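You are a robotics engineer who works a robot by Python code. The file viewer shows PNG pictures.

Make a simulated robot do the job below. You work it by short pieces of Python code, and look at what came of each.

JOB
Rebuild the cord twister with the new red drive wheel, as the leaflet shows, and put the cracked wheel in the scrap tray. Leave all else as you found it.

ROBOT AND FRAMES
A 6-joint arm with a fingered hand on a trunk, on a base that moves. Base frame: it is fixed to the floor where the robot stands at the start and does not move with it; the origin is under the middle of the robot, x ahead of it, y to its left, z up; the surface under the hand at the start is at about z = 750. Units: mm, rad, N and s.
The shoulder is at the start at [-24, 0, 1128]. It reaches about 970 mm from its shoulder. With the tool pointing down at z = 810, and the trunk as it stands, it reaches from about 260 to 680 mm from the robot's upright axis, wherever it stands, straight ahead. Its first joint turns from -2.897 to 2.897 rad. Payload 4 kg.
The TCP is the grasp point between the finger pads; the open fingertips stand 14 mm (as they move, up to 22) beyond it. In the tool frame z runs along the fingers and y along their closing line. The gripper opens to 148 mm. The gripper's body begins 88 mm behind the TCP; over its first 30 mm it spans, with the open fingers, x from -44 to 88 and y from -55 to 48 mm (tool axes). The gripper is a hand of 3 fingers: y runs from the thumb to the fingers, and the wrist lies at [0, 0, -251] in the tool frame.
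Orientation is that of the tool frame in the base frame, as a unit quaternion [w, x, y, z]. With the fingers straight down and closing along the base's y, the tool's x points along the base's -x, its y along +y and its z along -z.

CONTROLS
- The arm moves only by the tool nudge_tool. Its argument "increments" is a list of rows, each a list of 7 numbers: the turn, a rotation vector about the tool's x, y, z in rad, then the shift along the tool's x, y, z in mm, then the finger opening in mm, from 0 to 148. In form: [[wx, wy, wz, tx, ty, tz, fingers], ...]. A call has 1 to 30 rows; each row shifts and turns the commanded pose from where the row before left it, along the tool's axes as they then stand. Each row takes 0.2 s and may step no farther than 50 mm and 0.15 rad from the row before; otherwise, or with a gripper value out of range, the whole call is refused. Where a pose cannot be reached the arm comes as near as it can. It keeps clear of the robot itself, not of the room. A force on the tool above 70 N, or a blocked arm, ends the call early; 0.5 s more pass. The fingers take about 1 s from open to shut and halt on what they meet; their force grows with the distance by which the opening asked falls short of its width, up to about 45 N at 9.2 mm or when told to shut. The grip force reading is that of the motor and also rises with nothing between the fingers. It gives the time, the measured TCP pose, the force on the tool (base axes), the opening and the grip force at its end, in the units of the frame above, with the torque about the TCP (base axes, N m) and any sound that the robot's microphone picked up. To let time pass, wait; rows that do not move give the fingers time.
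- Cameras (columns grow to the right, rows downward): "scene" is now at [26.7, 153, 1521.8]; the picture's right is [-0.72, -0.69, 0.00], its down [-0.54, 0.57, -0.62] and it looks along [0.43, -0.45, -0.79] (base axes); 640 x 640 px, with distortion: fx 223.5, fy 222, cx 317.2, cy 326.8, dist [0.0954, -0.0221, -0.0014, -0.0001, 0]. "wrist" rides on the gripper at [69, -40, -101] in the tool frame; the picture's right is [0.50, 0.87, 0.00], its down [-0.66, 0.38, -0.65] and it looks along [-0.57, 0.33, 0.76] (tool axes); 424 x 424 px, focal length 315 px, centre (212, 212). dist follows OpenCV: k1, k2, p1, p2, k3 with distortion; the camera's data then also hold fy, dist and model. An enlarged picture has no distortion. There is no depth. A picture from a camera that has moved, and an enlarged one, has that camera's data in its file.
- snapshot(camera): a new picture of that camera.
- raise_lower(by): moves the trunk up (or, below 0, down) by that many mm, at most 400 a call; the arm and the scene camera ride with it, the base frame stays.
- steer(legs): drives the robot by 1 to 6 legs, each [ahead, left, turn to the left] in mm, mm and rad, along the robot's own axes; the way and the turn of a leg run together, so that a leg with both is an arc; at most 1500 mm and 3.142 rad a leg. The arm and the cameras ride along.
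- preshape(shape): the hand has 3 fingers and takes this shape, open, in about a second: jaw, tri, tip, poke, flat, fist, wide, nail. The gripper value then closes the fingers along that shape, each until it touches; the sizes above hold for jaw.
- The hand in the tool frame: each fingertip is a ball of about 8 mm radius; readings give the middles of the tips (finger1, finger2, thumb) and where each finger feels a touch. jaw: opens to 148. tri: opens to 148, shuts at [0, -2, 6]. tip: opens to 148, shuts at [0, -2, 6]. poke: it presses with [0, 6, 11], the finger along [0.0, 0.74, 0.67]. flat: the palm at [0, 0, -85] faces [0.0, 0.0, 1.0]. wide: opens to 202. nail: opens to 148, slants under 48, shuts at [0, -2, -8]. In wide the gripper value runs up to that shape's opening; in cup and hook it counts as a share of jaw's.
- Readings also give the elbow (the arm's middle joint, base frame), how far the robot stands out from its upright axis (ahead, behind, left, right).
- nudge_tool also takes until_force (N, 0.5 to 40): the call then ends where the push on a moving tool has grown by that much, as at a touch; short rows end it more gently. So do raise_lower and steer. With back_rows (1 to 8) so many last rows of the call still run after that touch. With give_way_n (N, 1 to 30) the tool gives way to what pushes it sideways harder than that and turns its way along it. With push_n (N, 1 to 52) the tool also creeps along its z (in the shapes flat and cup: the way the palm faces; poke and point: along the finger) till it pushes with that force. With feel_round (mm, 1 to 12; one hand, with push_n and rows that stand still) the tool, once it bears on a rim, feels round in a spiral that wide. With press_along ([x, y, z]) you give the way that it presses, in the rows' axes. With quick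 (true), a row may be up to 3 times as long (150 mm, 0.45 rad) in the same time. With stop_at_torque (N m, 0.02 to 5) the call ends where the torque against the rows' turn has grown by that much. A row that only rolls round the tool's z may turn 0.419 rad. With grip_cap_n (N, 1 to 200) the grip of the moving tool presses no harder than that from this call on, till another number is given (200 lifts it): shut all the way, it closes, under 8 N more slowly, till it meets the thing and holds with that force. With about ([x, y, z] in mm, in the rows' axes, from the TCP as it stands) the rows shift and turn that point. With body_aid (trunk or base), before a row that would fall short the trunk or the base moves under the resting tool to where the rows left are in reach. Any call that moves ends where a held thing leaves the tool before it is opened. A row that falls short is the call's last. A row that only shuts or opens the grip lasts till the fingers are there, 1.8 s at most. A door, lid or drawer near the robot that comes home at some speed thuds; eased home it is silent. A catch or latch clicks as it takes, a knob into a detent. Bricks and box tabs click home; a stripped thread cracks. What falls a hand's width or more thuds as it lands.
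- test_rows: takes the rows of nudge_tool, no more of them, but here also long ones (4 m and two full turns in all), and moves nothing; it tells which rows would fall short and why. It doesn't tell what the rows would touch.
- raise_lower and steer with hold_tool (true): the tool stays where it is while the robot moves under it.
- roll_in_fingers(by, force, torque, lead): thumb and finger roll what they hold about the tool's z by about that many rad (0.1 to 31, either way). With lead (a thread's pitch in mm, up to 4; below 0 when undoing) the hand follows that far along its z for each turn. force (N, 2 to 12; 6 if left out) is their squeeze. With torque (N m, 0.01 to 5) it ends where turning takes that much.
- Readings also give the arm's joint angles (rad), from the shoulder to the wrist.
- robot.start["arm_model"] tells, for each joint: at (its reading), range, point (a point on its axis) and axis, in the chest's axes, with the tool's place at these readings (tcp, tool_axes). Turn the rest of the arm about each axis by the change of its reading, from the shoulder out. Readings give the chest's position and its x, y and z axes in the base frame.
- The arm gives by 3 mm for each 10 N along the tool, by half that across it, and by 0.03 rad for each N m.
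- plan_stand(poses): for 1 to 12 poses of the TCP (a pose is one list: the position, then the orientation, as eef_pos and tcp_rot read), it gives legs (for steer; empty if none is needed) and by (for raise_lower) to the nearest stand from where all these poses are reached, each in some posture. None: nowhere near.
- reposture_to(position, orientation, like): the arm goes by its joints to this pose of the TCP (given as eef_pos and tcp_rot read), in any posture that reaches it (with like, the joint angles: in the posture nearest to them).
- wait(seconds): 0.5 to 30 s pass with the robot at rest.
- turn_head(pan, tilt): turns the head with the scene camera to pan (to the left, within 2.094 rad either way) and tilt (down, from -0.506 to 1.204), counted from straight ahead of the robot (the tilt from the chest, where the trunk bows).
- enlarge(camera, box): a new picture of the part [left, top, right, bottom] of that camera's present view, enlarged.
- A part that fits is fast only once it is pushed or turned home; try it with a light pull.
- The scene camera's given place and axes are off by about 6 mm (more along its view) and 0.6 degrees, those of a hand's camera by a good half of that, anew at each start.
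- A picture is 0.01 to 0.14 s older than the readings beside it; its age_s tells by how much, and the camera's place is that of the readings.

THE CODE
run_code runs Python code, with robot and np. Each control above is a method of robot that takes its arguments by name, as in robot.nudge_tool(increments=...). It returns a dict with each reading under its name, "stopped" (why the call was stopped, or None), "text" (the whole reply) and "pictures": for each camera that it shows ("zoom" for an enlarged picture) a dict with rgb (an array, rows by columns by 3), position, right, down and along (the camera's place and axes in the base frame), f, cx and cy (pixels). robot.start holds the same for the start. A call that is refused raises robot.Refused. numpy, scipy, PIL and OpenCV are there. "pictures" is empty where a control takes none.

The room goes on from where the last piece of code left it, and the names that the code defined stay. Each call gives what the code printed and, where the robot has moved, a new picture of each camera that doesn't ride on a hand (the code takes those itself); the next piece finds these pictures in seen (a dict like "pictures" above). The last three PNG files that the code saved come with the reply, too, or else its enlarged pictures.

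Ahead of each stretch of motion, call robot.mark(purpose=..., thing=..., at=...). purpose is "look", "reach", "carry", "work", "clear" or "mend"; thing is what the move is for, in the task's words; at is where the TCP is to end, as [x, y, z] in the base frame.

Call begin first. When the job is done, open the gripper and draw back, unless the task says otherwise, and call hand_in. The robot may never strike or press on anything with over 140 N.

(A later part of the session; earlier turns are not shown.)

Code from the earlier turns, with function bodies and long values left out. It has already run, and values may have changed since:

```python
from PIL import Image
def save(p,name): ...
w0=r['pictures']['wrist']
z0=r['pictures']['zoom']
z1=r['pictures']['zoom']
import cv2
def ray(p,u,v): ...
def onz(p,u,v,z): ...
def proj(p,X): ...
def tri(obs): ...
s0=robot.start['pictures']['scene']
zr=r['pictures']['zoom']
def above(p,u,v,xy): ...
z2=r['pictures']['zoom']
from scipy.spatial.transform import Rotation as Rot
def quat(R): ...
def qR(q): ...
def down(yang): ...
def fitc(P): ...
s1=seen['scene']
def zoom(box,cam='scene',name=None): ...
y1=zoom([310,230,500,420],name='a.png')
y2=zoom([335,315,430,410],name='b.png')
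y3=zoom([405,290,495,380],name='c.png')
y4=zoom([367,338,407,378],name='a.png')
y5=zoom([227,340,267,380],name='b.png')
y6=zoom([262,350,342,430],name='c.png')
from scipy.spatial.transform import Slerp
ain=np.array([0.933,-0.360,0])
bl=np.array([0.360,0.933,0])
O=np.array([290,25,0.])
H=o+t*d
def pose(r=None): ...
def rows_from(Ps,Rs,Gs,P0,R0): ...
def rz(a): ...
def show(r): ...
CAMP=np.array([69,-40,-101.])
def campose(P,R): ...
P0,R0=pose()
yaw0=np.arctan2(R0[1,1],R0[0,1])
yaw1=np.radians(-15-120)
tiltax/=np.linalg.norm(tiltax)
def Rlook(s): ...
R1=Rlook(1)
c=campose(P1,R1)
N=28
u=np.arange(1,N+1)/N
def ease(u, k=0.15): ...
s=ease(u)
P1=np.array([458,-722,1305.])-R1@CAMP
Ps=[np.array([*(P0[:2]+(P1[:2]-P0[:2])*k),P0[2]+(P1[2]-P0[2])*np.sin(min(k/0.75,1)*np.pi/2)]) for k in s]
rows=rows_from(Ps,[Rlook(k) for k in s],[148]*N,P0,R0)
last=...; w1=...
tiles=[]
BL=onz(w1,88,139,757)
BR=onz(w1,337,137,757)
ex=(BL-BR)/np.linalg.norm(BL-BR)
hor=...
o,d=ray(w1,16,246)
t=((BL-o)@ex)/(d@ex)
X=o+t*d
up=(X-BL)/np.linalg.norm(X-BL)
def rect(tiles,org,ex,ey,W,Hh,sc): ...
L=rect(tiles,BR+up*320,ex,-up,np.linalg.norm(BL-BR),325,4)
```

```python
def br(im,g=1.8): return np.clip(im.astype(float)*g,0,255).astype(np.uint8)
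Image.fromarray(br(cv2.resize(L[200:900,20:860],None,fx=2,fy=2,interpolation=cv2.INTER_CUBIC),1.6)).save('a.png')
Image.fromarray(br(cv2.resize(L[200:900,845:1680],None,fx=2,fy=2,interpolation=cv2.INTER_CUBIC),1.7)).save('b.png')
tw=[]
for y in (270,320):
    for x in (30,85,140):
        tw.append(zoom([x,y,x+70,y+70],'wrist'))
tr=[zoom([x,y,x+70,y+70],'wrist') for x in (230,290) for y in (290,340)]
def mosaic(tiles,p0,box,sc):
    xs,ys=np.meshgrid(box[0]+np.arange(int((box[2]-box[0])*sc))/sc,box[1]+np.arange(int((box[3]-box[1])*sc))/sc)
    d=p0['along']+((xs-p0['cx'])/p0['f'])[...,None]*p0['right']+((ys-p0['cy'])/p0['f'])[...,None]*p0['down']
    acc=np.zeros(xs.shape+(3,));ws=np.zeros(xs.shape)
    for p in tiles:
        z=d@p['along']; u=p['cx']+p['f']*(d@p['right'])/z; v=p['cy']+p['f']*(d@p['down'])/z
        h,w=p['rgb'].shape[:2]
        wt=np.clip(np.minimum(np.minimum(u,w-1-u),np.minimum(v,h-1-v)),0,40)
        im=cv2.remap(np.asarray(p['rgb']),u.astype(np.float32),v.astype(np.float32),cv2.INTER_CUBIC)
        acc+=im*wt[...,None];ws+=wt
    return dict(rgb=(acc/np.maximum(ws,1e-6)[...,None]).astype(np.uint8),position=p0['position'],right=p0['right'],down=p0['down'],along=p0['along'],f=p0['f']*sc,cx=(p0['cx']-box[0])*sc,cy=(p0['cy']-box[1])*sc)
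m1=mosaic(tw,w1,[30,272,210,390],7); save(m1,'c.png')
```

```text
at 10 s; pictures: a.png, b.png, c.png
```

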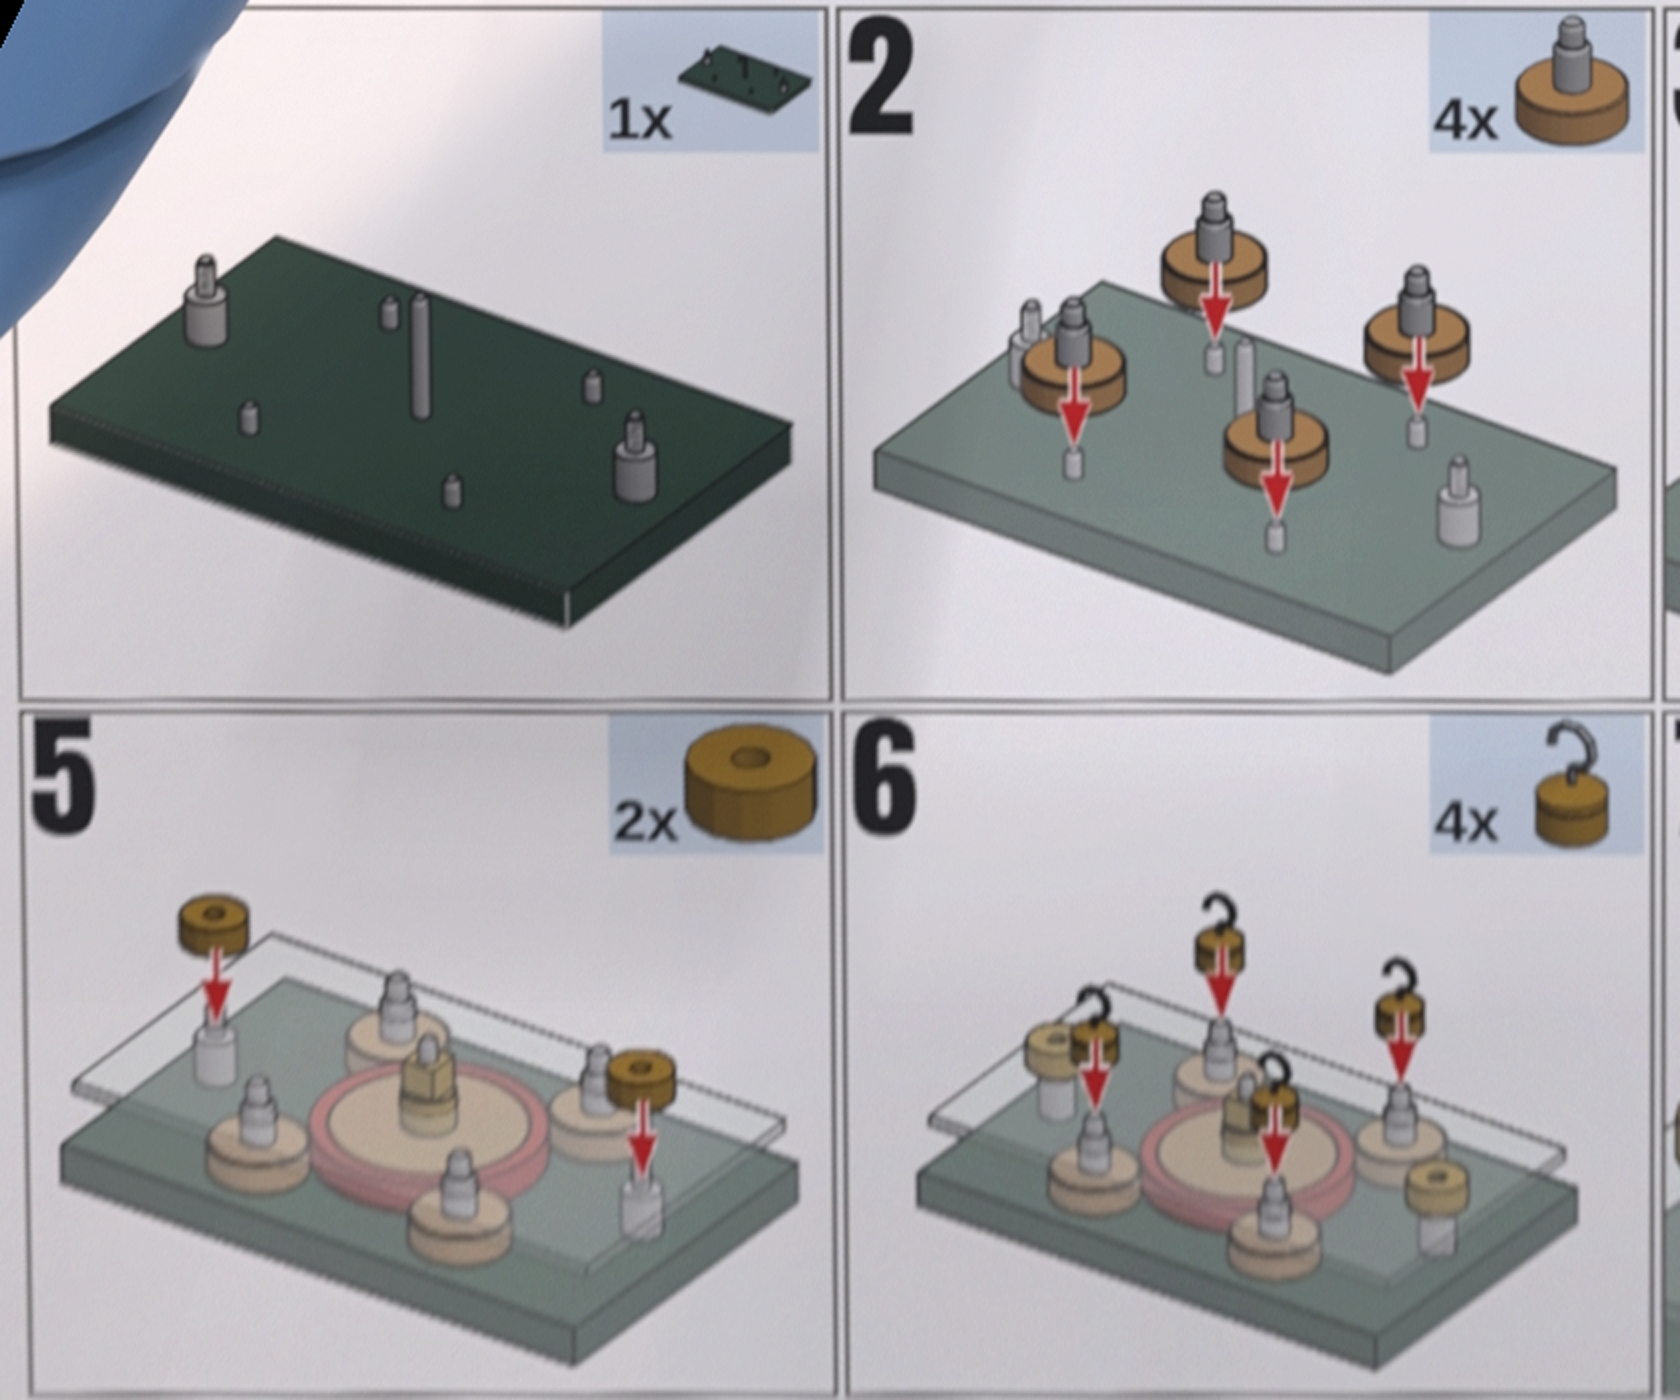

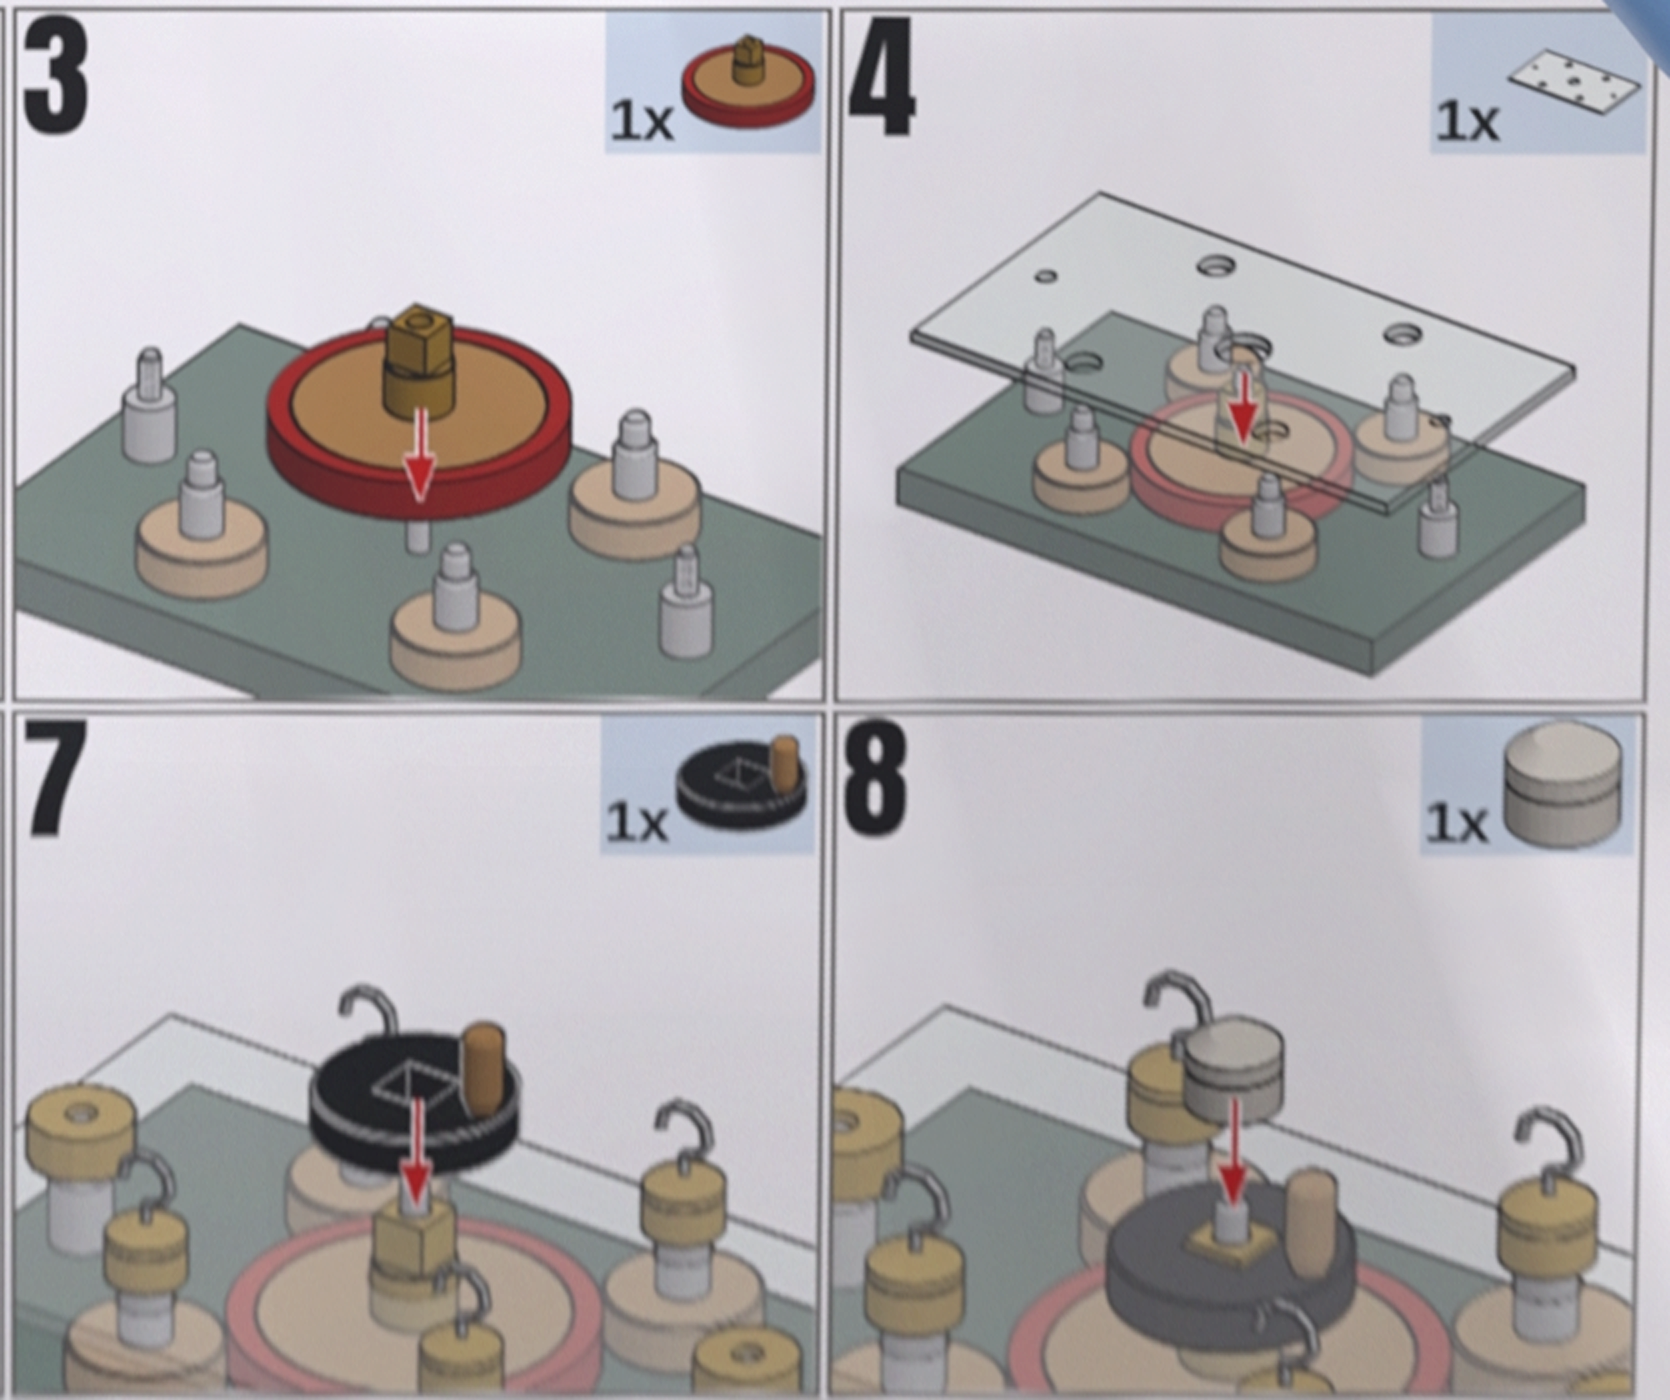

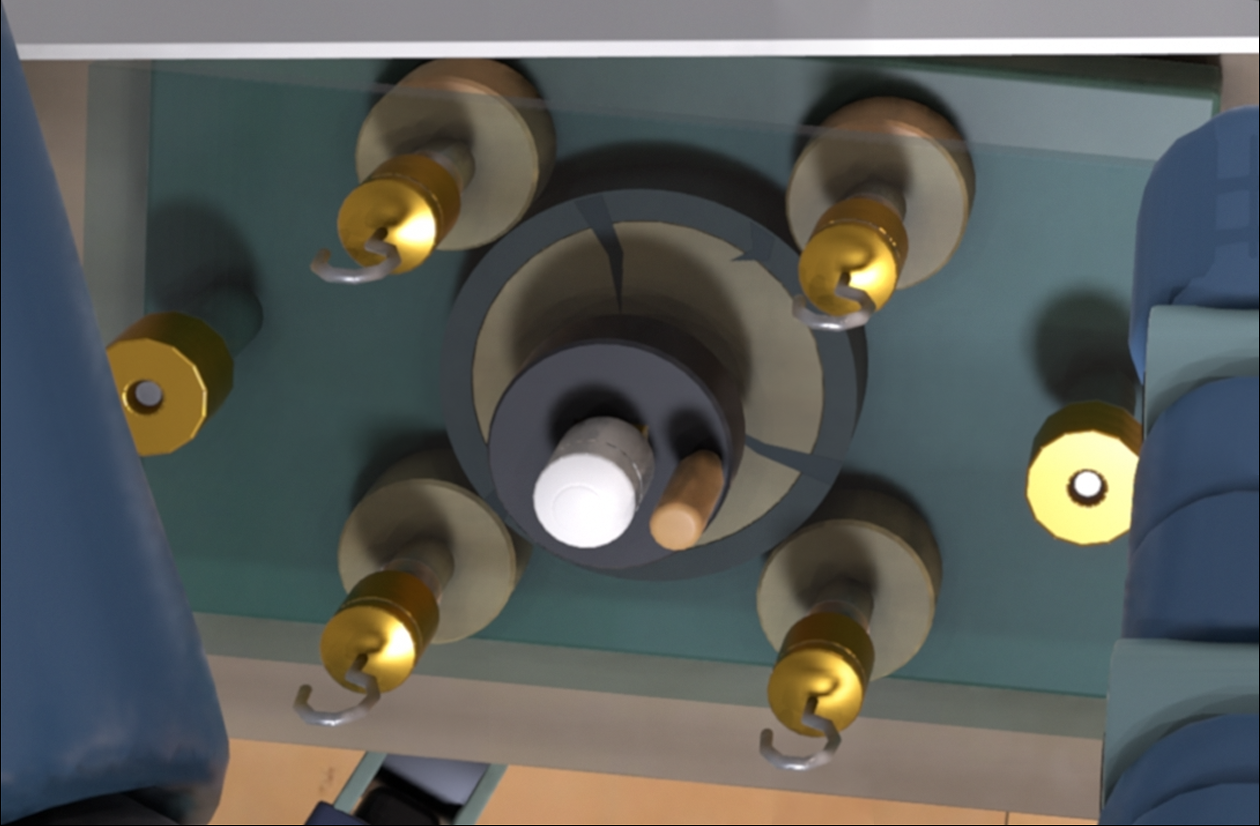

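```python
h1=zoom([345,135,455,245],name='a.png')
print(last.keys())
# tag pictures with their camera
for p in (w0,w1,m1): p['cam']='w'
for p in (s0,z0,z1,z2,zr,s1,y1,y2,y3,y4,y5,y6,h1): p['cam']='s'
print(repr(w1['right']),w1['right'].tolist(),w1['position'].tolist(), last['tcp_rot'])
def crop(p,X,half=60,sc=5):
    u,v=proj(p,X); x0,y0=int(u-half),int(v-half)
    M=np.array([[sc,0,-x0*sc],[0,sc,-y0*sc]],float)
    im=cv2.warpAffine(np.asarray(p['rgb']),M,(2*half*sc,2*half*sc),flags=cv2.INTER_CUBIC)
    return dict(p,rgb=im,f=p['f']*sc,cx=(p['cx']-x0)*sc,cy=(p['cy']-y0)*sc)
print('nutL',tri([(z2,56,393),(y2,175,379),(m1,149,393),(w0,148,175)]))
print('nutR',tri([(z2,574,191),(y2,491,183),(m1,1087,484)]))
print('cap',tri([(z2,339,236),(y4,320,217),(m1,578,508)]))
print('handle',tri([(z2,399,203),(y4,399,160),(m1,675,525)]))
ty=[zoom([x,y,x+40,y+40]) for x in (335,363,391) for y in (318,345,372)]
p0=dict(s1,f=223.5,dist=None); p0.pop('fy')
m2=mosaic(ty,p0,[335,320,432,408],13); m2['cam']='s'; save(m2,'b.png')
```

```text
dict_keys(['stopped', 'text', 't', 'eef_pos', 'tcp_rot', 'wrist_force', 'torque', 'opening', 'gripper_force', 'shape', 'fingertips', 'joint angles', 'elbow', "joints allow a turn about the tool's z of", 'trunk travel left (down, up)', 'robot x, y, heading', 'stands out', 'chest position', 'chest axes', 'head pan, tilt', 'pictures'])
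array([-0.3, -1. , -0. ]) [-0.2598, -0.9657, -0.003] [456.2, -722.2, 1306.5] [-0.038, 0.886, -0.368, 0.28]
nutL (array([ 271.5, -396.8,  823.7]), [array([-9.1, -4.4]), array([-4. , -7.2]), array([-7.6, 12.9]), array([ 1.7, -6.1])])
nutR (array([ 189. , -606.4,  821.6]), [array([-9. ,  2.9]), array([-4.5, -1.3]), array([13.6, 18.9])])
cap (array([ 229.9, -501.5,  849.9]), [array([-3.7,  1.3]), array([-11.3,  -2.7]), array([ 9.2, 13.3])])
handle (array([ 222. , -523.3,  854.6]), [array([-6.9,  3.4]), array([-9.9, -5.8]), array([10.7, 16.4])])
at 10 s; pictures: a.png, b.png
```

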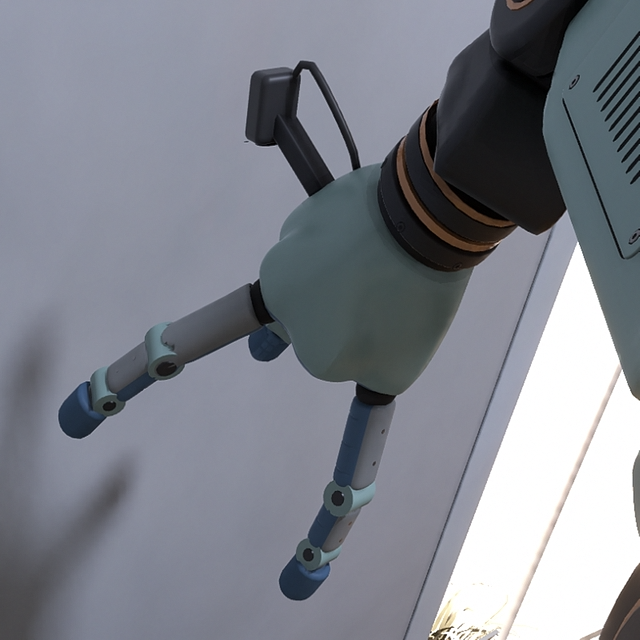

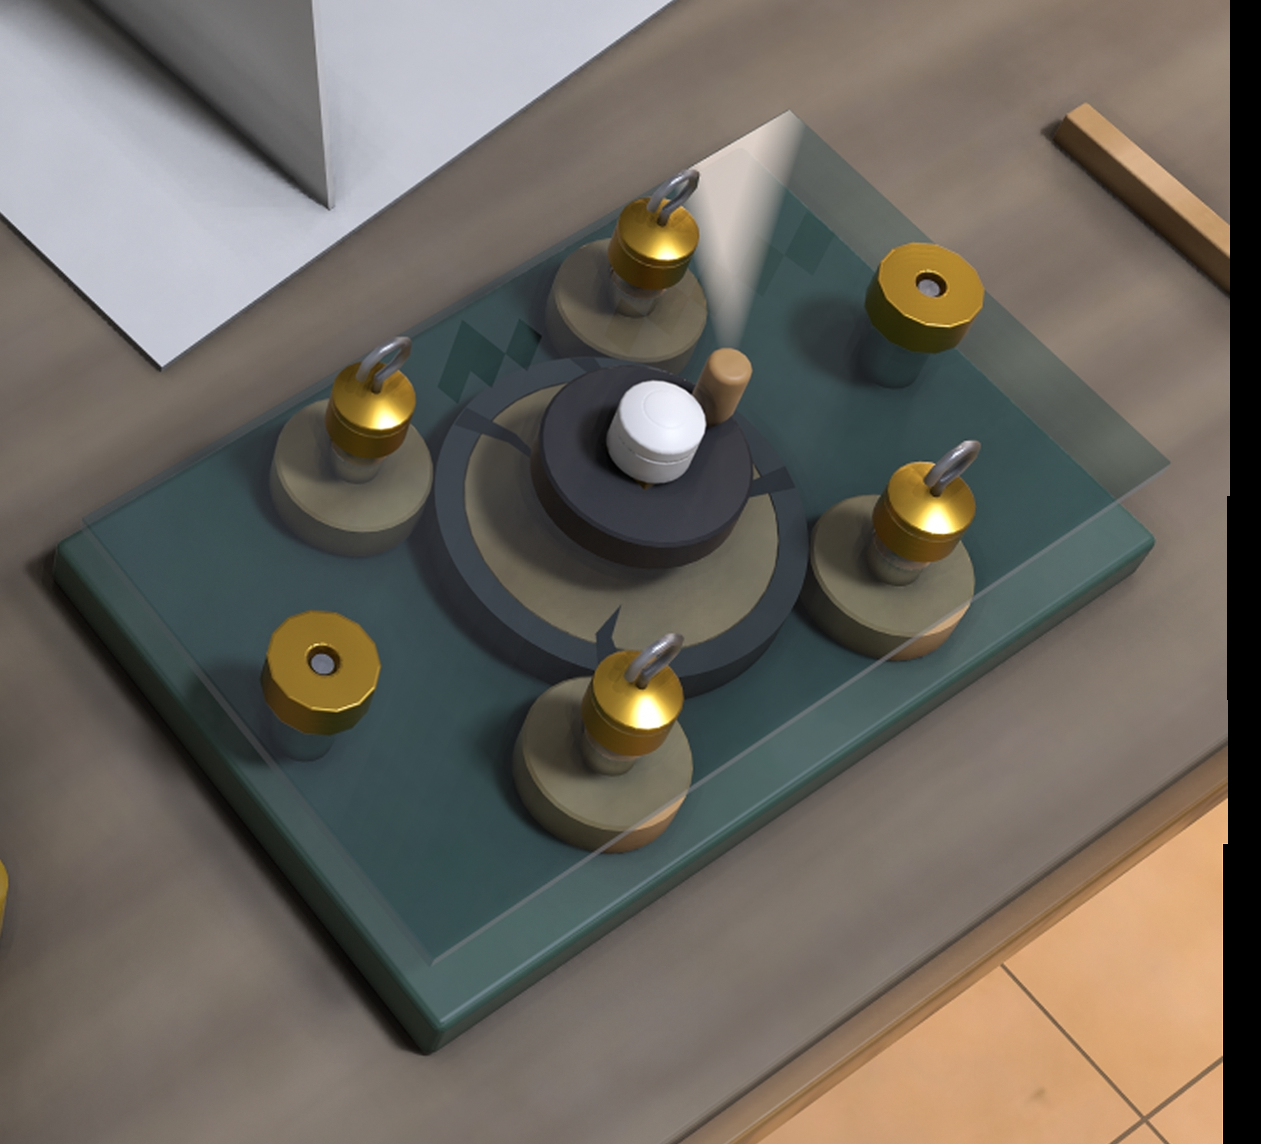

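```python
def spline_path(pts,N,k=0.15,rad=40):
    # polyline with rounded corners, resampled with an eased speed profile
    pts=[np.array(p,float) for p in pts]; out=[pts[0]]
    for i in range(1,len(pts)-1):
        a,b,c=pts[i-1],pts[i],pts[i+1]
        rr=rad[i-1] if np.ndim(rad) else rad
        la,lc=np.linalg.norm(a-b),np.linalg.norm(c-b)
        ra=min(rr,la*(1.0 if i==1 else .5)); rc=min(rr,lc*(1.0 if i==len(pts)-2 else .5))
        p,q=b+(a-b)/la*ra,b+(c-b)/lc*rc
        out+=[(1-t)**2*p+2*t*(1-t)*b+t*t*q for t in np.linspace(0,1,25)]
    out.append(pts[-1]); out=np.array(out)
    L=np.r_[0,np.cumsum(np.linalg.norm(np.diff(out,axis=0),axis=1))]
    if N is None: return L[-1]
    s=ease(np.arange(1,N+1)/N,k)
    return np.array([np.interp(s*L[-1],L,out[:,j]) for j in range(3)]).T,s
def yawof(R): return np.arctan2(R[1,1],R[0,1])
def ab(X): return np.array([(np.array(X)-O)@ain,(np.array(X)-O)@bl])
P0,R0=pose()
psi=np.radians(9); Pt=np.array([229,-500,930.])
N=26
Ps,s=spline_path([P0,[229,-500,1140],Pt],N,rad=110)
Rs=[Rot.from_rotvec(tiltax*np.radians(33)*(1-min(1,k/0.8))).as_matrix()@down(yaw1+(psi-yaw1)*k) for k in ease(np.arange(1,N+1)/N)]
Gs=148+(48-148)*np.clip(s/0.8,0,1)
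rows=rows_from(Ps,Rs,Gs,P0,R0)
for P,R in list(zip(Ps,Rs))[::3]: print(P,ab(P),'cam',ab(P+R@CAMP),(P+R@CAMP)[2].round())
print(np.linalg.norm(np.array(rows)[:,:3],axis=1).max()*100)
t=robot.test_rows(increments=rows)['text']; print(t)
if t.startswith('every row'):
    robot.mark(purpose="reach",thing="white cap",at=[229,-500,846])
    last=robot.nudge_tool(increments=rows); show(last)
    w2=robot.snapshot(camera='wrist')['pictures']['wrist']; w2['cam']='w'; save(w2,'a.png')
```

```text
[ 445.  -717.1 1177.4] [ 411.8 -636.6] cam [ 424.  -633.9] 1305.0
[ 415.5 -687.4 1172.2] [ 373.5 -619.5] cam [ 389.9 -599. ] 1298.0
[ 369.3 -641.  1164.3] [ 313.8 -592.8] cam [ 329.9 -547.4] 1284.0
[ 323.2 -594.6 1156.3] [ 254.  -566.2] cam [ 262.2 -501.6] 1267.0
[ 277.7 -548.9 1143.8] [ 195.1 -539.9] cam [ 189.3 -464.2] 1248.0
[ 241.8 -512.9 1103.6] [ 148.7 -519.2] cam [ 126.1 -441.4] 1204.0
[ 229.2 -500.2 1040.9] [ 132.4 -511.9] cam [  93.7 -441.3] 1141.0
[ 229. -500.  975.] [ 132.1 -511.8] cam [  73.9 -457.2] 1076.0
[ 229.  -500.   932.8] [ 132.1 -511.8] cam [  63.5 -471.1] 1034.0
11.829194678414982
every row is in reach
fingertips at the last pose, as now bent (base frame): [[258.0, -425.0, 923.0], [281.0, -565.0, 923.0], [148.0, -514.0, 922.0]]
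{'t': 15.3, 'stopped': None, 'eef_pos': [229.3, -500.6, 928.6], 'tcp_rot': [0.0, 0.65, 0.76, 0.002], 'wrist_force': [0.3, 0.3, -0.2], 'torque': [-0.02, 0.02, -0.01], 'opening': 47.5, 'gripper_force': 0.1, 'joint angles': [0.232, 0.408, 0.0, 1.951, 0.056, 0.654, -1.21]}
   fingertips: [[27.1, 16.3, 6.3], [-28.3, 16.2, 6.1], [0.1, -32.5, 6.3]]
   joints allow a turn about the tool's z of: [4.189, -1.745]
at 15 s; pictures: scene, a.png
```

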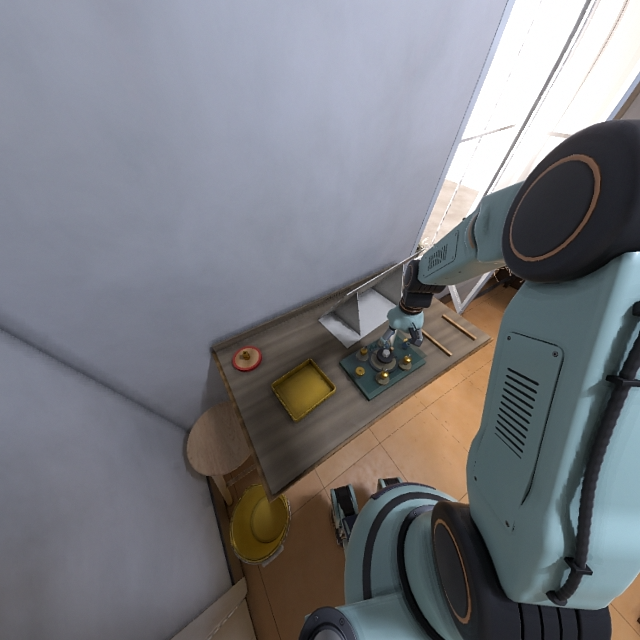

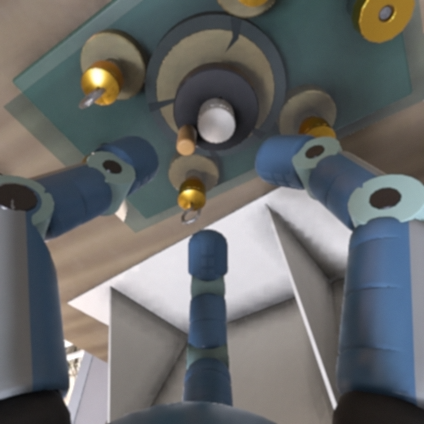

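```python
def wmosaic(box,sc=4,tile=None):
    p0=robot.snapshot(camera='wrist')['pictures']['wrist']
    tile=tile or int(min(424,max(71,424/sc)))
    def starts(a,b):
        if b-a<=tile-4: return [int(np.clip((a+b-tile)/2,0,424-tile))]
        n=int(np.ceil((b-a-tile+4)/(tile*0.85)))+1
        return [int(np.clip(v,0,424-tile)) for v in np.linspace(a-2,b-tile+2,n)]
    T=[zoom([x,y,x+tile,y+tile],'wrist') for x in starts(box[0],box[2]) for y in starts(box[1],box[3])]
    m=mosaic(T,p0,box,sc); m['cam']='w'; m['tcp']=pose(); m['tips']=np.array(last['fingertips']); return m
m3=wmosaic([0,0,424,250],4); save(m3,'a.png')
h2=zoom([365,290,445,370],name='b.png'); h2['cam']='s'
```

```text
at 15 s; pictures: a.png, b.png
```

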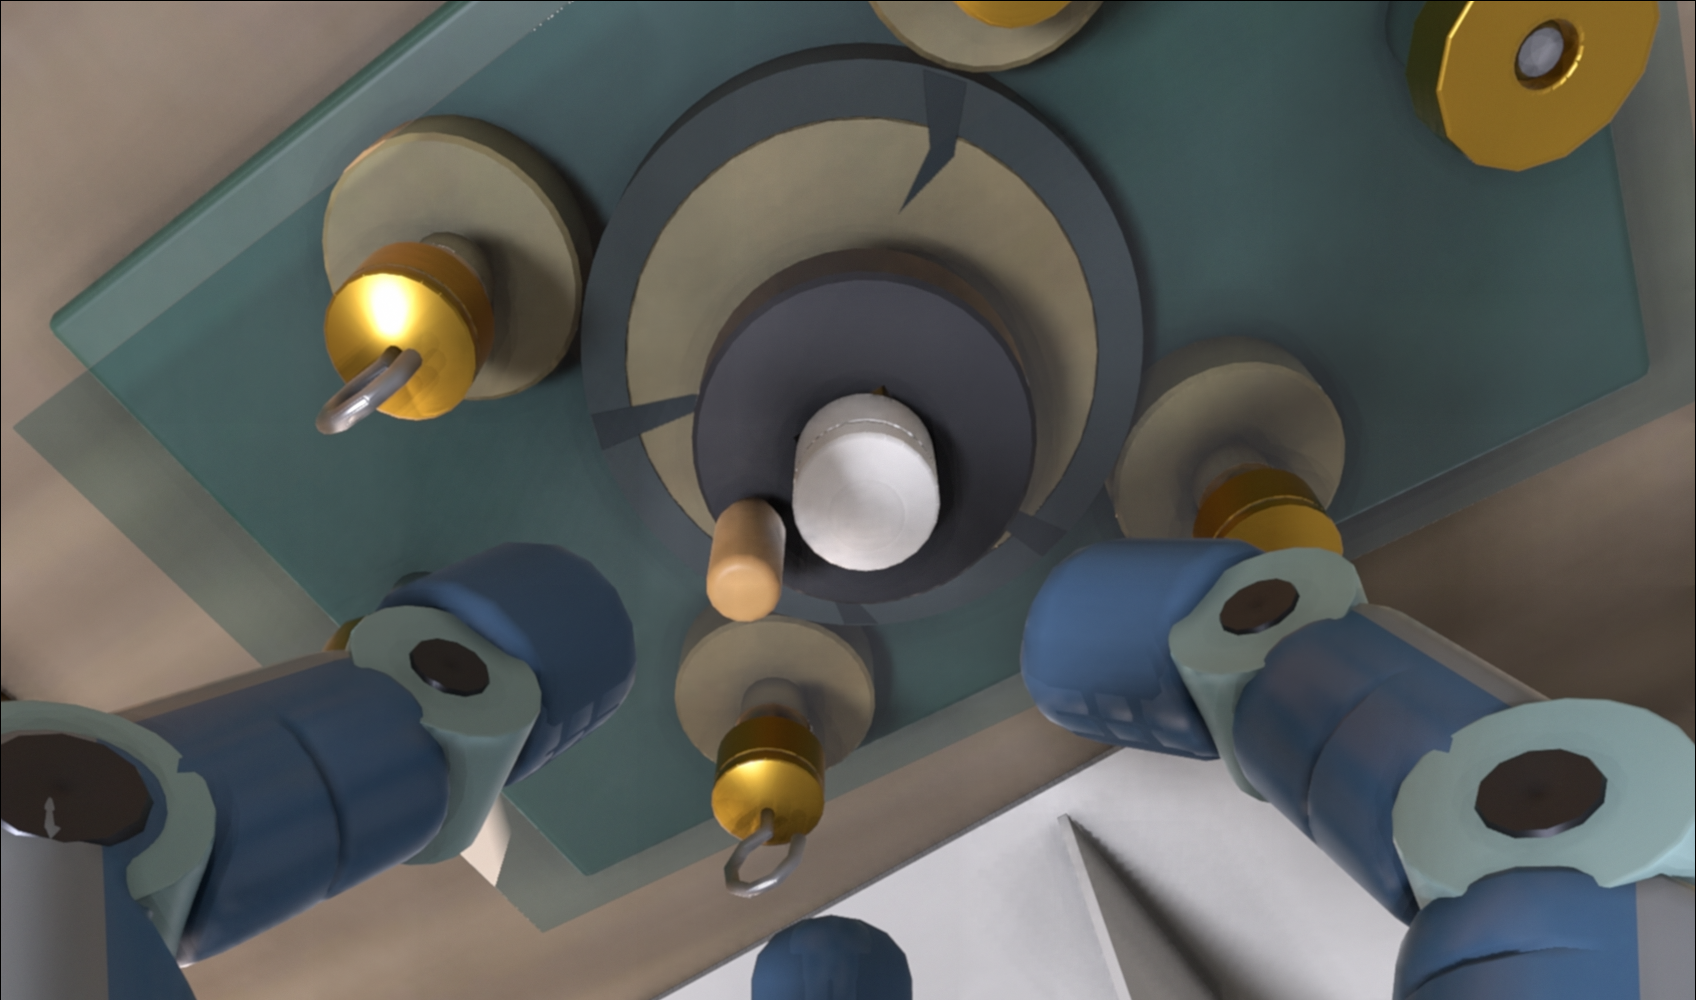

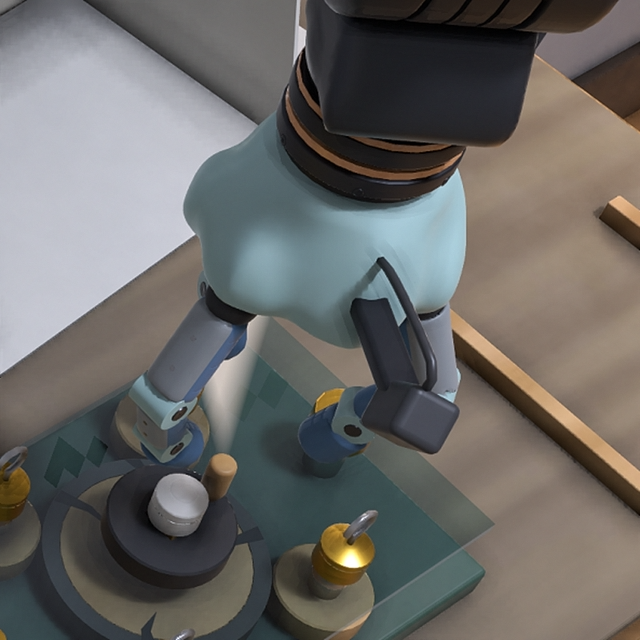

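```python
from scipy.optimize import least_squares
CAL={'w':np.zeros(6),'s':np.zeros(6)}
def frame(p): return np.c_[p['right'],p['down'],p['along']]
def cal(p,C=None):
    C=CAL if C is None else C
    c=C[p['cam']]
    F=frame(p)
    if p['cam']=='s':
        # offsets live in the camera's own (unzoomed) axes; zooms keep those axes
        pass
    Fn=F@Rot.from_rotvec(c[3:]).as_matrix()
    return dict(p,position=np.array(p['position'])+F@c[:3],right=Fn[:,0],down=Fn[:,1],along=Fn[:,2])
def projv(p,X):
    d=np.atleast_2d(X)-p['position']; z=d@p['along']
    return np.c_[p['cx']+p['f']*(d@p['right'])/z,p['cy']+p['f']*(d@p['down'])/z]
obs={'nutL':[(m2,322,661),(m1,143,395),(z2,56,391),(m3,1549,53),(w0,148.3,174.5)],
 'nutR':[(m2,931,285),(m1,1087,487),(z2,574,189)],
 'cap':[(m2,666,409),(m1,578,508),(z2,339,236),(m3,868,511)],
 'handle':[(m2,730,362),(m1,675,525),(z2,399,203),(m3,744,590)],
 'cFR':[(m2,1169,462),(m3,14,427)],'cBR':[(m2,791,111),(m3,545,932)],'cFL':[(m2,432,962),(z2,114,605)],
 'crack':[(m2,620,605),(m3,901,212)],'rib':[(m2,330,208),(m3,1063,815),(z1,260,323)],
 'leafB':[(m2,162,368),(z1,186,373)],'leafA':[(y1,38,300),(z1,48,232),(w1,88,139)],
 'red':[(zr,310,235),(y5,281,208),(w0,163,354)]}
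names=list(obs); X0=np.array([tri(obs[n])[0] for n in names])
def res(x):
    C={'w':x[:6],'s':x[6:12]}; X=x[12:].reshape(-1,3); r=[]
    for n,Xi in zip(names,X):
        for p,u,v in obs[n]:
            dist=np.linalg.norm(Xi-p['position']); sig=np.hypot(1.2 if p['f']>400 else 0.6,0.25*p['f']/dist)
            r+=list((projv(cal(p,C),Xi)[0]-[u,v])/sig)
    return np.r_[r,x[:3]/2,x[3:6]/0.004,x[6:9]/4,x[9:12]/0.007]
sol=least_squares(res,np.r_[np.zeros(12),X0.ravel()],loss='soft_l1')
CAL={'w':sol.x[:6],'s':sol.x[6:12]}; PT=dict(zip(names,sol.x[12:].reshape(-1,3)))
print(CAL['w'][:3],np.degrees(CAL['w'][3:]),CAL['s'][:3],np.degrees(CAL['s'][3:]))
for n in names: print(n,PT[n],[ (projv(cal(p),PT[n])[0]-[u,v]).round(1).tolist() for p,u,v in obs[n]])
cov=np.linalg.inv(sol.jac.T@sol.jac); print(np.sqrt(np.diag(cov))[[0,1,2,18,19,20]])
```

```text
[ 0.4 -2.9 -4. ] [-0.1  0.1  0.2] [-2.3 -0.6 10.5] [ 0.1 -0.1  0.1]
nutL [ 275.5 -396.2  822.4] [[0.5, -1.2], [0.0, -0.3], [-0.5, -0.1], [-0.2, -0.6], [0.4, 0.0]]
nutR [ 194.6 -604.7  822.5] [[-0.1, -0.2], [-0.3, -0.3], [0.6, 0.2]]
cap [ 235.  -500.3  850.6] [[-0.9, 0.6], [0.2, -0.3], [5.3, -2.7], [0.3, -0.8]]
handle [ 227.2 -521.6  854.4] [[-0.0, 0.3], [-0.0, 0.0], [1.0, 1.3], [0.9, 1.5]]
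cFR [ 117.1 -600.7  806.4] [[0.1, -0.1], [0.1, -0.1]]
cBR [ 254.6 -646.1  815.1] [[-0.8, 0.9], [-0.7, 0.8]]
cFL [ 213.8 -348.3  805.9] [[-0.4, 0.1], [0.4, -0.0]]
crack [ 221.9 -474.   796.3] [[-0.7, -1.0], [-0.6, -0.8]]
rib [ 361.5 -567.8  764.5] [[0.4, -0.3], [0.2, 0.3], [-0.5, 1.6]]
leafB [ 372.5 -484.4  764.3] [[0.3, -0.0], [-0.6, 0.0]]
leafA [ 557.6 -533.5  765.8] [[-1.0, 0.0], [-1.4, -0.8], [0.7, 1.5]]
red [ 653.4 -216.1  808.1] [[-0.4, 0.6], [0.4, 0.1], [-1.1, 0.8]]
[0.8 2.  2.2 0.7 0.5 3.2]
at 15 s; pictures: none, as the robot has not moved
```

```python
def circ(c,r,n=72,a0=0,a1=2*np.pi):
    t=np.linspace(a0,a1,n,endpoint=False); return np.array(c,float)+r*np.c_[np.cos(t),np.sin(t),0*t]
def draw(p,curves=(),balls=(),name='a.png',dots=True):
    q=cal(p); im=np.ascontiguousarray(np.asarray(p['rgb']).copy())
    for cv_ in curves:
        for u,v in projv(q,cv_):
            if abs(u)<1e4 and abs(v)<1e4: cv2.circle(im,(int(round(u*8)),int(round(v*8))),10,(255,0,255),-1,cv2.LINE_AA,3)
    for c,r in balls:
        d=c-q['position']; d/=np.linalg.norm(d); e1=np.cross(d,[0,0,1.]); e1/=np.linalg.norm(e1); e2=np.cross(d,e1)
        t=np.linspace(0,2*np.pi,48)
        for u,v in projv(q,c+r*(np.cos(t)[:,None]*e1+np.sin(t)[:,None]*e2)): cv2.circle(im,(int(u),int(v)),1,(0,255,0),-1)
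    Image.fromarray(im).save(name)
from scipy.ndimage import map_coordinates,gaussian_filter
def edgepts(p,Xs,Nrm,win=6,thr=3.0):
    # Xs: 3D curve points, Nrm: 3D normals; gives pixel positions of the strongest edges near them
    q=cal(p); 
    if '_g' not in p: p['_g']=np.stack([gaussian_filter(np.asarray(p['rgb'])[...,k].astype(float),1.0) for k in range(3)],-1)
    g=p['_g']; U=projv(q,Xs); T=np.cross(Nrm,[0,0,1.]); Tt=projv(q,Xs+0.1*T)-U; Tt/=np.linalg.norm(Tt,axis=1)[:,None]; Nn=np.c_[Tt[:,1],-Tt[:,0]]
    ss=np.arange(-win,win+.01,0.25); out=[]
    for i,(u,n) in enumerate(zip(U,Nn)):
        if not(win+2<u[0]<g.shape[1]-win-2 and win+2<u[1]<g.shape[0]-win-2): continue
        pts=u+ss[:,None]*n
        pr=np.stack([map_coordinates(g[...,k],[pts[:,1],pts[:,0]],order=1) for k in range(3)],-1)
        gr=np.linalg.norm(pr[4:]-pr[:-4],axis=1); j=gr.argmax()
        if gr[j]>thr and 0<j<len(gr)-1:
            lo,hi=max(0,j-4),min(len(gr),j+5); w=np.clip(gr[lo:hi]-0.7*gr[j],0,None)
            out.append((i,*(u+n*(ss[2:-2][lo:hi]@w/w.sum()))))
    return np.array(out).reshape(-1,3)
def circ_from_px(p,px,z):
    q=cal(p); return fitc([onz(q,u,v,z) for u,v in px])
def fitz(views,zr):
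    best=None
    for z in zr:
        P=[onz(cal(p),u,v,z) for p,px in views for u,v in px]; c,r,e=fitc(P)
        if best is None or e<best[3]: best=(c.round(2),round(z,2),round(r,2),e)
    return best
zs=np.arange(770,860,0.2)
print('wood',fitz([(m3,[(626,345),(860,118),(1098,350),(700,180),(1040,497)]),(m2,[(464,485),(778,530),(680,650),(540,625)]),(m1,[(472,380),(640,221),(823,400)])],zs))
print('tyre',fitz([(m3,[(582,345),(860,59),(1143,340)]),(m2,[(434,490),(808,535),(700,674),(520,645)]),(m1,[(443,380),(640,189),(857,400),(660,580)])],zs))
print('crank',fitz([(m3,[(698,440),(865,280),(1034,440),(865,602)]),(m2,[(541,440),(752,470),(660,543)]),(m1,[(490,440),(610,342),(620,569),(730,440)])],zs))
print('whirlFR',fitz([(m3,[(324,240),(420,132),(581,290),(490,398)]),(m2,[(812,550),(974,585),(905,637),(865,496)]),(m1,[(757,600),(845,521),(936,600)])],zs))
print('hookFR',fitz([(m3,[(327,330),(385,275),(475,360),(415,419)]),(m2,[(886,497),(974,508),(925,463),(935,537)]),(m1,[(768,692),(815,651),(862,692)])],zs))
print('nutL',fitz([(m3,[(1437,92),(1516,171),(1648,56),(1566,158)]),(m2,[(267,655),(380,665),(315,611),(338,710)]),(m1,[(207,400),(150,338),(160,455)])],zs))
P,R=m3['tcp']
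draw(m3,balls=[(P+R@t,8) for t in m3['tips']])
```

```text
wood (array([ 234.7, -500.2]), np.float64(795.6), np.float64(43.51), np.float64(0.5307085655644754))
tyre (array([ 234.7, -500.2]), np.float64(795.4), np.float64(51.82), np.float64(0.7192619794147102))
crank (array([ 235. , -500.7]), np.float64(828.8), np.float64(28.22), np.float64(0.369140072939382))
whirlFR (array([ 166.4, -531. ]), np.float64(795.8), np.float64(22.21), np.float64(0.3968519091391064))
hookFR (array([ 166.9, -530.6]), np.float64(832.0), np.float64(11.21), np.float64(0.6064926131699168))
nutL (array([ 275.2, -396.5]), np.float64(822.8), np.float64(14.81), np.float64(0.32853779075762346))
at 15 s; pictures: a.png
```

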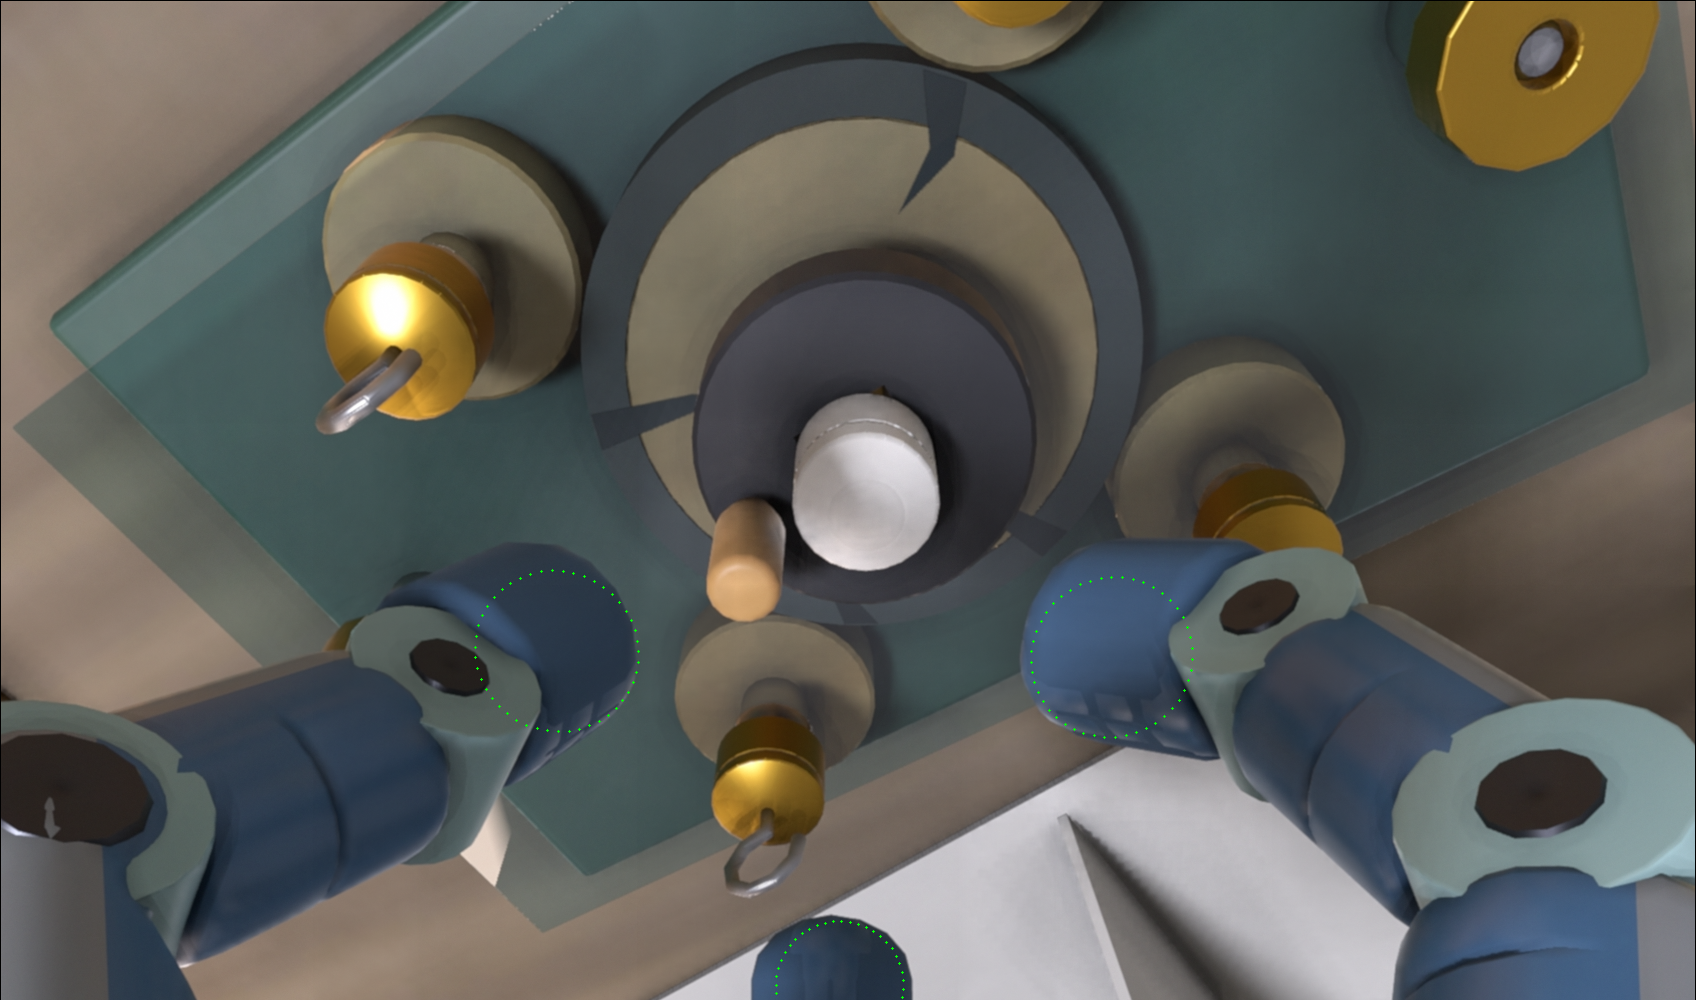

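```python
def tipres(C):
    r=[]
    for m,us in ((m3,(828,832)),):
        P,R=m['tcp']; U=projv(cal(m,C),P+m['tips']@R.T)
        r+=[((U[0,0]+U[2,0])/2-us[0])/2.5,(U[1,0]-us[1])/2.5]
    return r
sol=least_squares(lambda x:np.r_[res(x),tipres({'w':x[:6],'s':x[6:12]})],sol.x,loss='soft_l1')
CAL={'w':sol.x[:6],'s':sol.x[6:12]}; PT=dict(zip(names,sol.x[12:].reshape(-1,3)))
print(CAL['w'][:3],np.degrees(CAL['w'][3:])); print({n:PT[n] for n in ('cap','nutL','nutR','red','rib')})
LOG=[]
def nudge(rows,**kw):
    global last
    last=robot.nudge_tool(increments=[[float(x) for x in r] for r in rows],**kw); LOG.append(last); brief(last); return last
def tipc(r=None):
    r=r or last; T=np.array(r['fingertips']); c,rad,_=fitc(T); return np.array([c[0],c[1],T[:,2].mean()]),rad
def brief(r):
    P,R=pose(r); c,rad=tipc(r)
    print('t',r['t'],'P',P,'yaw %.2f'%np.degrees(yawof(R)),'tilt',(np.degrees(R[:2,2])).round(2).tolist(),'F',r['wrist_force'],'T',r['torque'],'open',r['opening'],'gf',r['gripper_force'],'tipc',c.round(2).tolist(),'r %.1f'%rad,'stopped',r['stopped'])
    known=('t:','eef_pos','tcp_rot','wrist_force:','torque:','opening','gripper_force','joint','elbow','trunk travel','robot x','stands out','chest','head pan','shape','fingertips')
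    for l in r['text'].split('\n'):
        if not l.startswith(known): print('    ',l)
def path_rows(pts,yaw=None,g=None,g0=None,step=28,rad=30,N=None,gspan=(0,0.8),yspan=(0,0.85),R1=None,start=None):
    P0,R0=start or pose()
    if R1 is None: R1=down(yawof(R0) if yaw is None else np.radians(yaw))
    allp=[P0]+[np.array(p,float) for p in pts]
    Ln=spline_path(allp,None,rad=rad); ang=np.linalg.norm(Rot.from_matrix(R0.T@R1).as_rotvec())
    if N is None: N=int(min(30,max(2,np.ceil(Ln/step/0.8),np.ceil(ang/0.135/0.8/(yspan[1]-yspan[0])))))
    Ps,s=spline_path(allp,N,k=0.2,rad=rad)
    sl=Slerp([0,1],Rot.from_matrix([R0,R1]))
    Rs=sl(np.clip((s-yspan[0])/(yspan[1]-yspan[0]),0,1)).as_matrix()
    g0=G[0] if g0 is None else g0; g=g0 if g is None else g
    Gs=g0+(g-g0)*np.clip((s-gspan[0])/(gspan[1]-gspan[0]),0,1)
    return rows_from(Ps,Rs,Gs,P0,R0)
G=[48]
def go(pts,yaw=None,g=None,kw={},pre=(),post=(),**k):
    rows=list(pre)+path_rows(pts,yaw,g,**k)+list(post); r=nudge(rows,**kw); G[0]=rows[-1][6]; return r
def grip(cap,g=0):
    r=nudge([[0,0,0,0,0,0,g],[0,0,0,0,0,0,g]],grip_cap_n=cap); G[0]=g; return r
C0=PT['cap'][:2].copy()
robot.mark(purpose="reach",thing="white cap",at=[float(C0[0]),float(C0[1]),846.5])
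go([[*C0,890],[*C0,846.5]],yaw=9,g=38,step=16)
m4=wmosaic([110,80,320,290],4); save(m4,'a.png')
```

```text
[ 1.3 -4.  -2.5] [-0.1 -0.   0.2]
{'cap': array([ 235.5, -500.2,  848.4]), 'nutL': array([ 276. , -396. ,  820.3]), 'nutR': array([ 195.2, -604.9,  820.2]), 'red': array([ 654.2, -215.7,  805.7]), 'rib': array([ 362.1, -567.9,  761.9])}
t 17.1 P [ 235.8 -502.2  846.5] yaw 9.08 tilt [0.01, -0.16] F [-0.6, 0.9, -0.7] T [0.02, -0.01, 0.01] open 38.1 gf 0.1 tipc [-0.34, -0.78, 5.77] r 26.8 stopped None
at 17 s; pictures: scene, a.png
```

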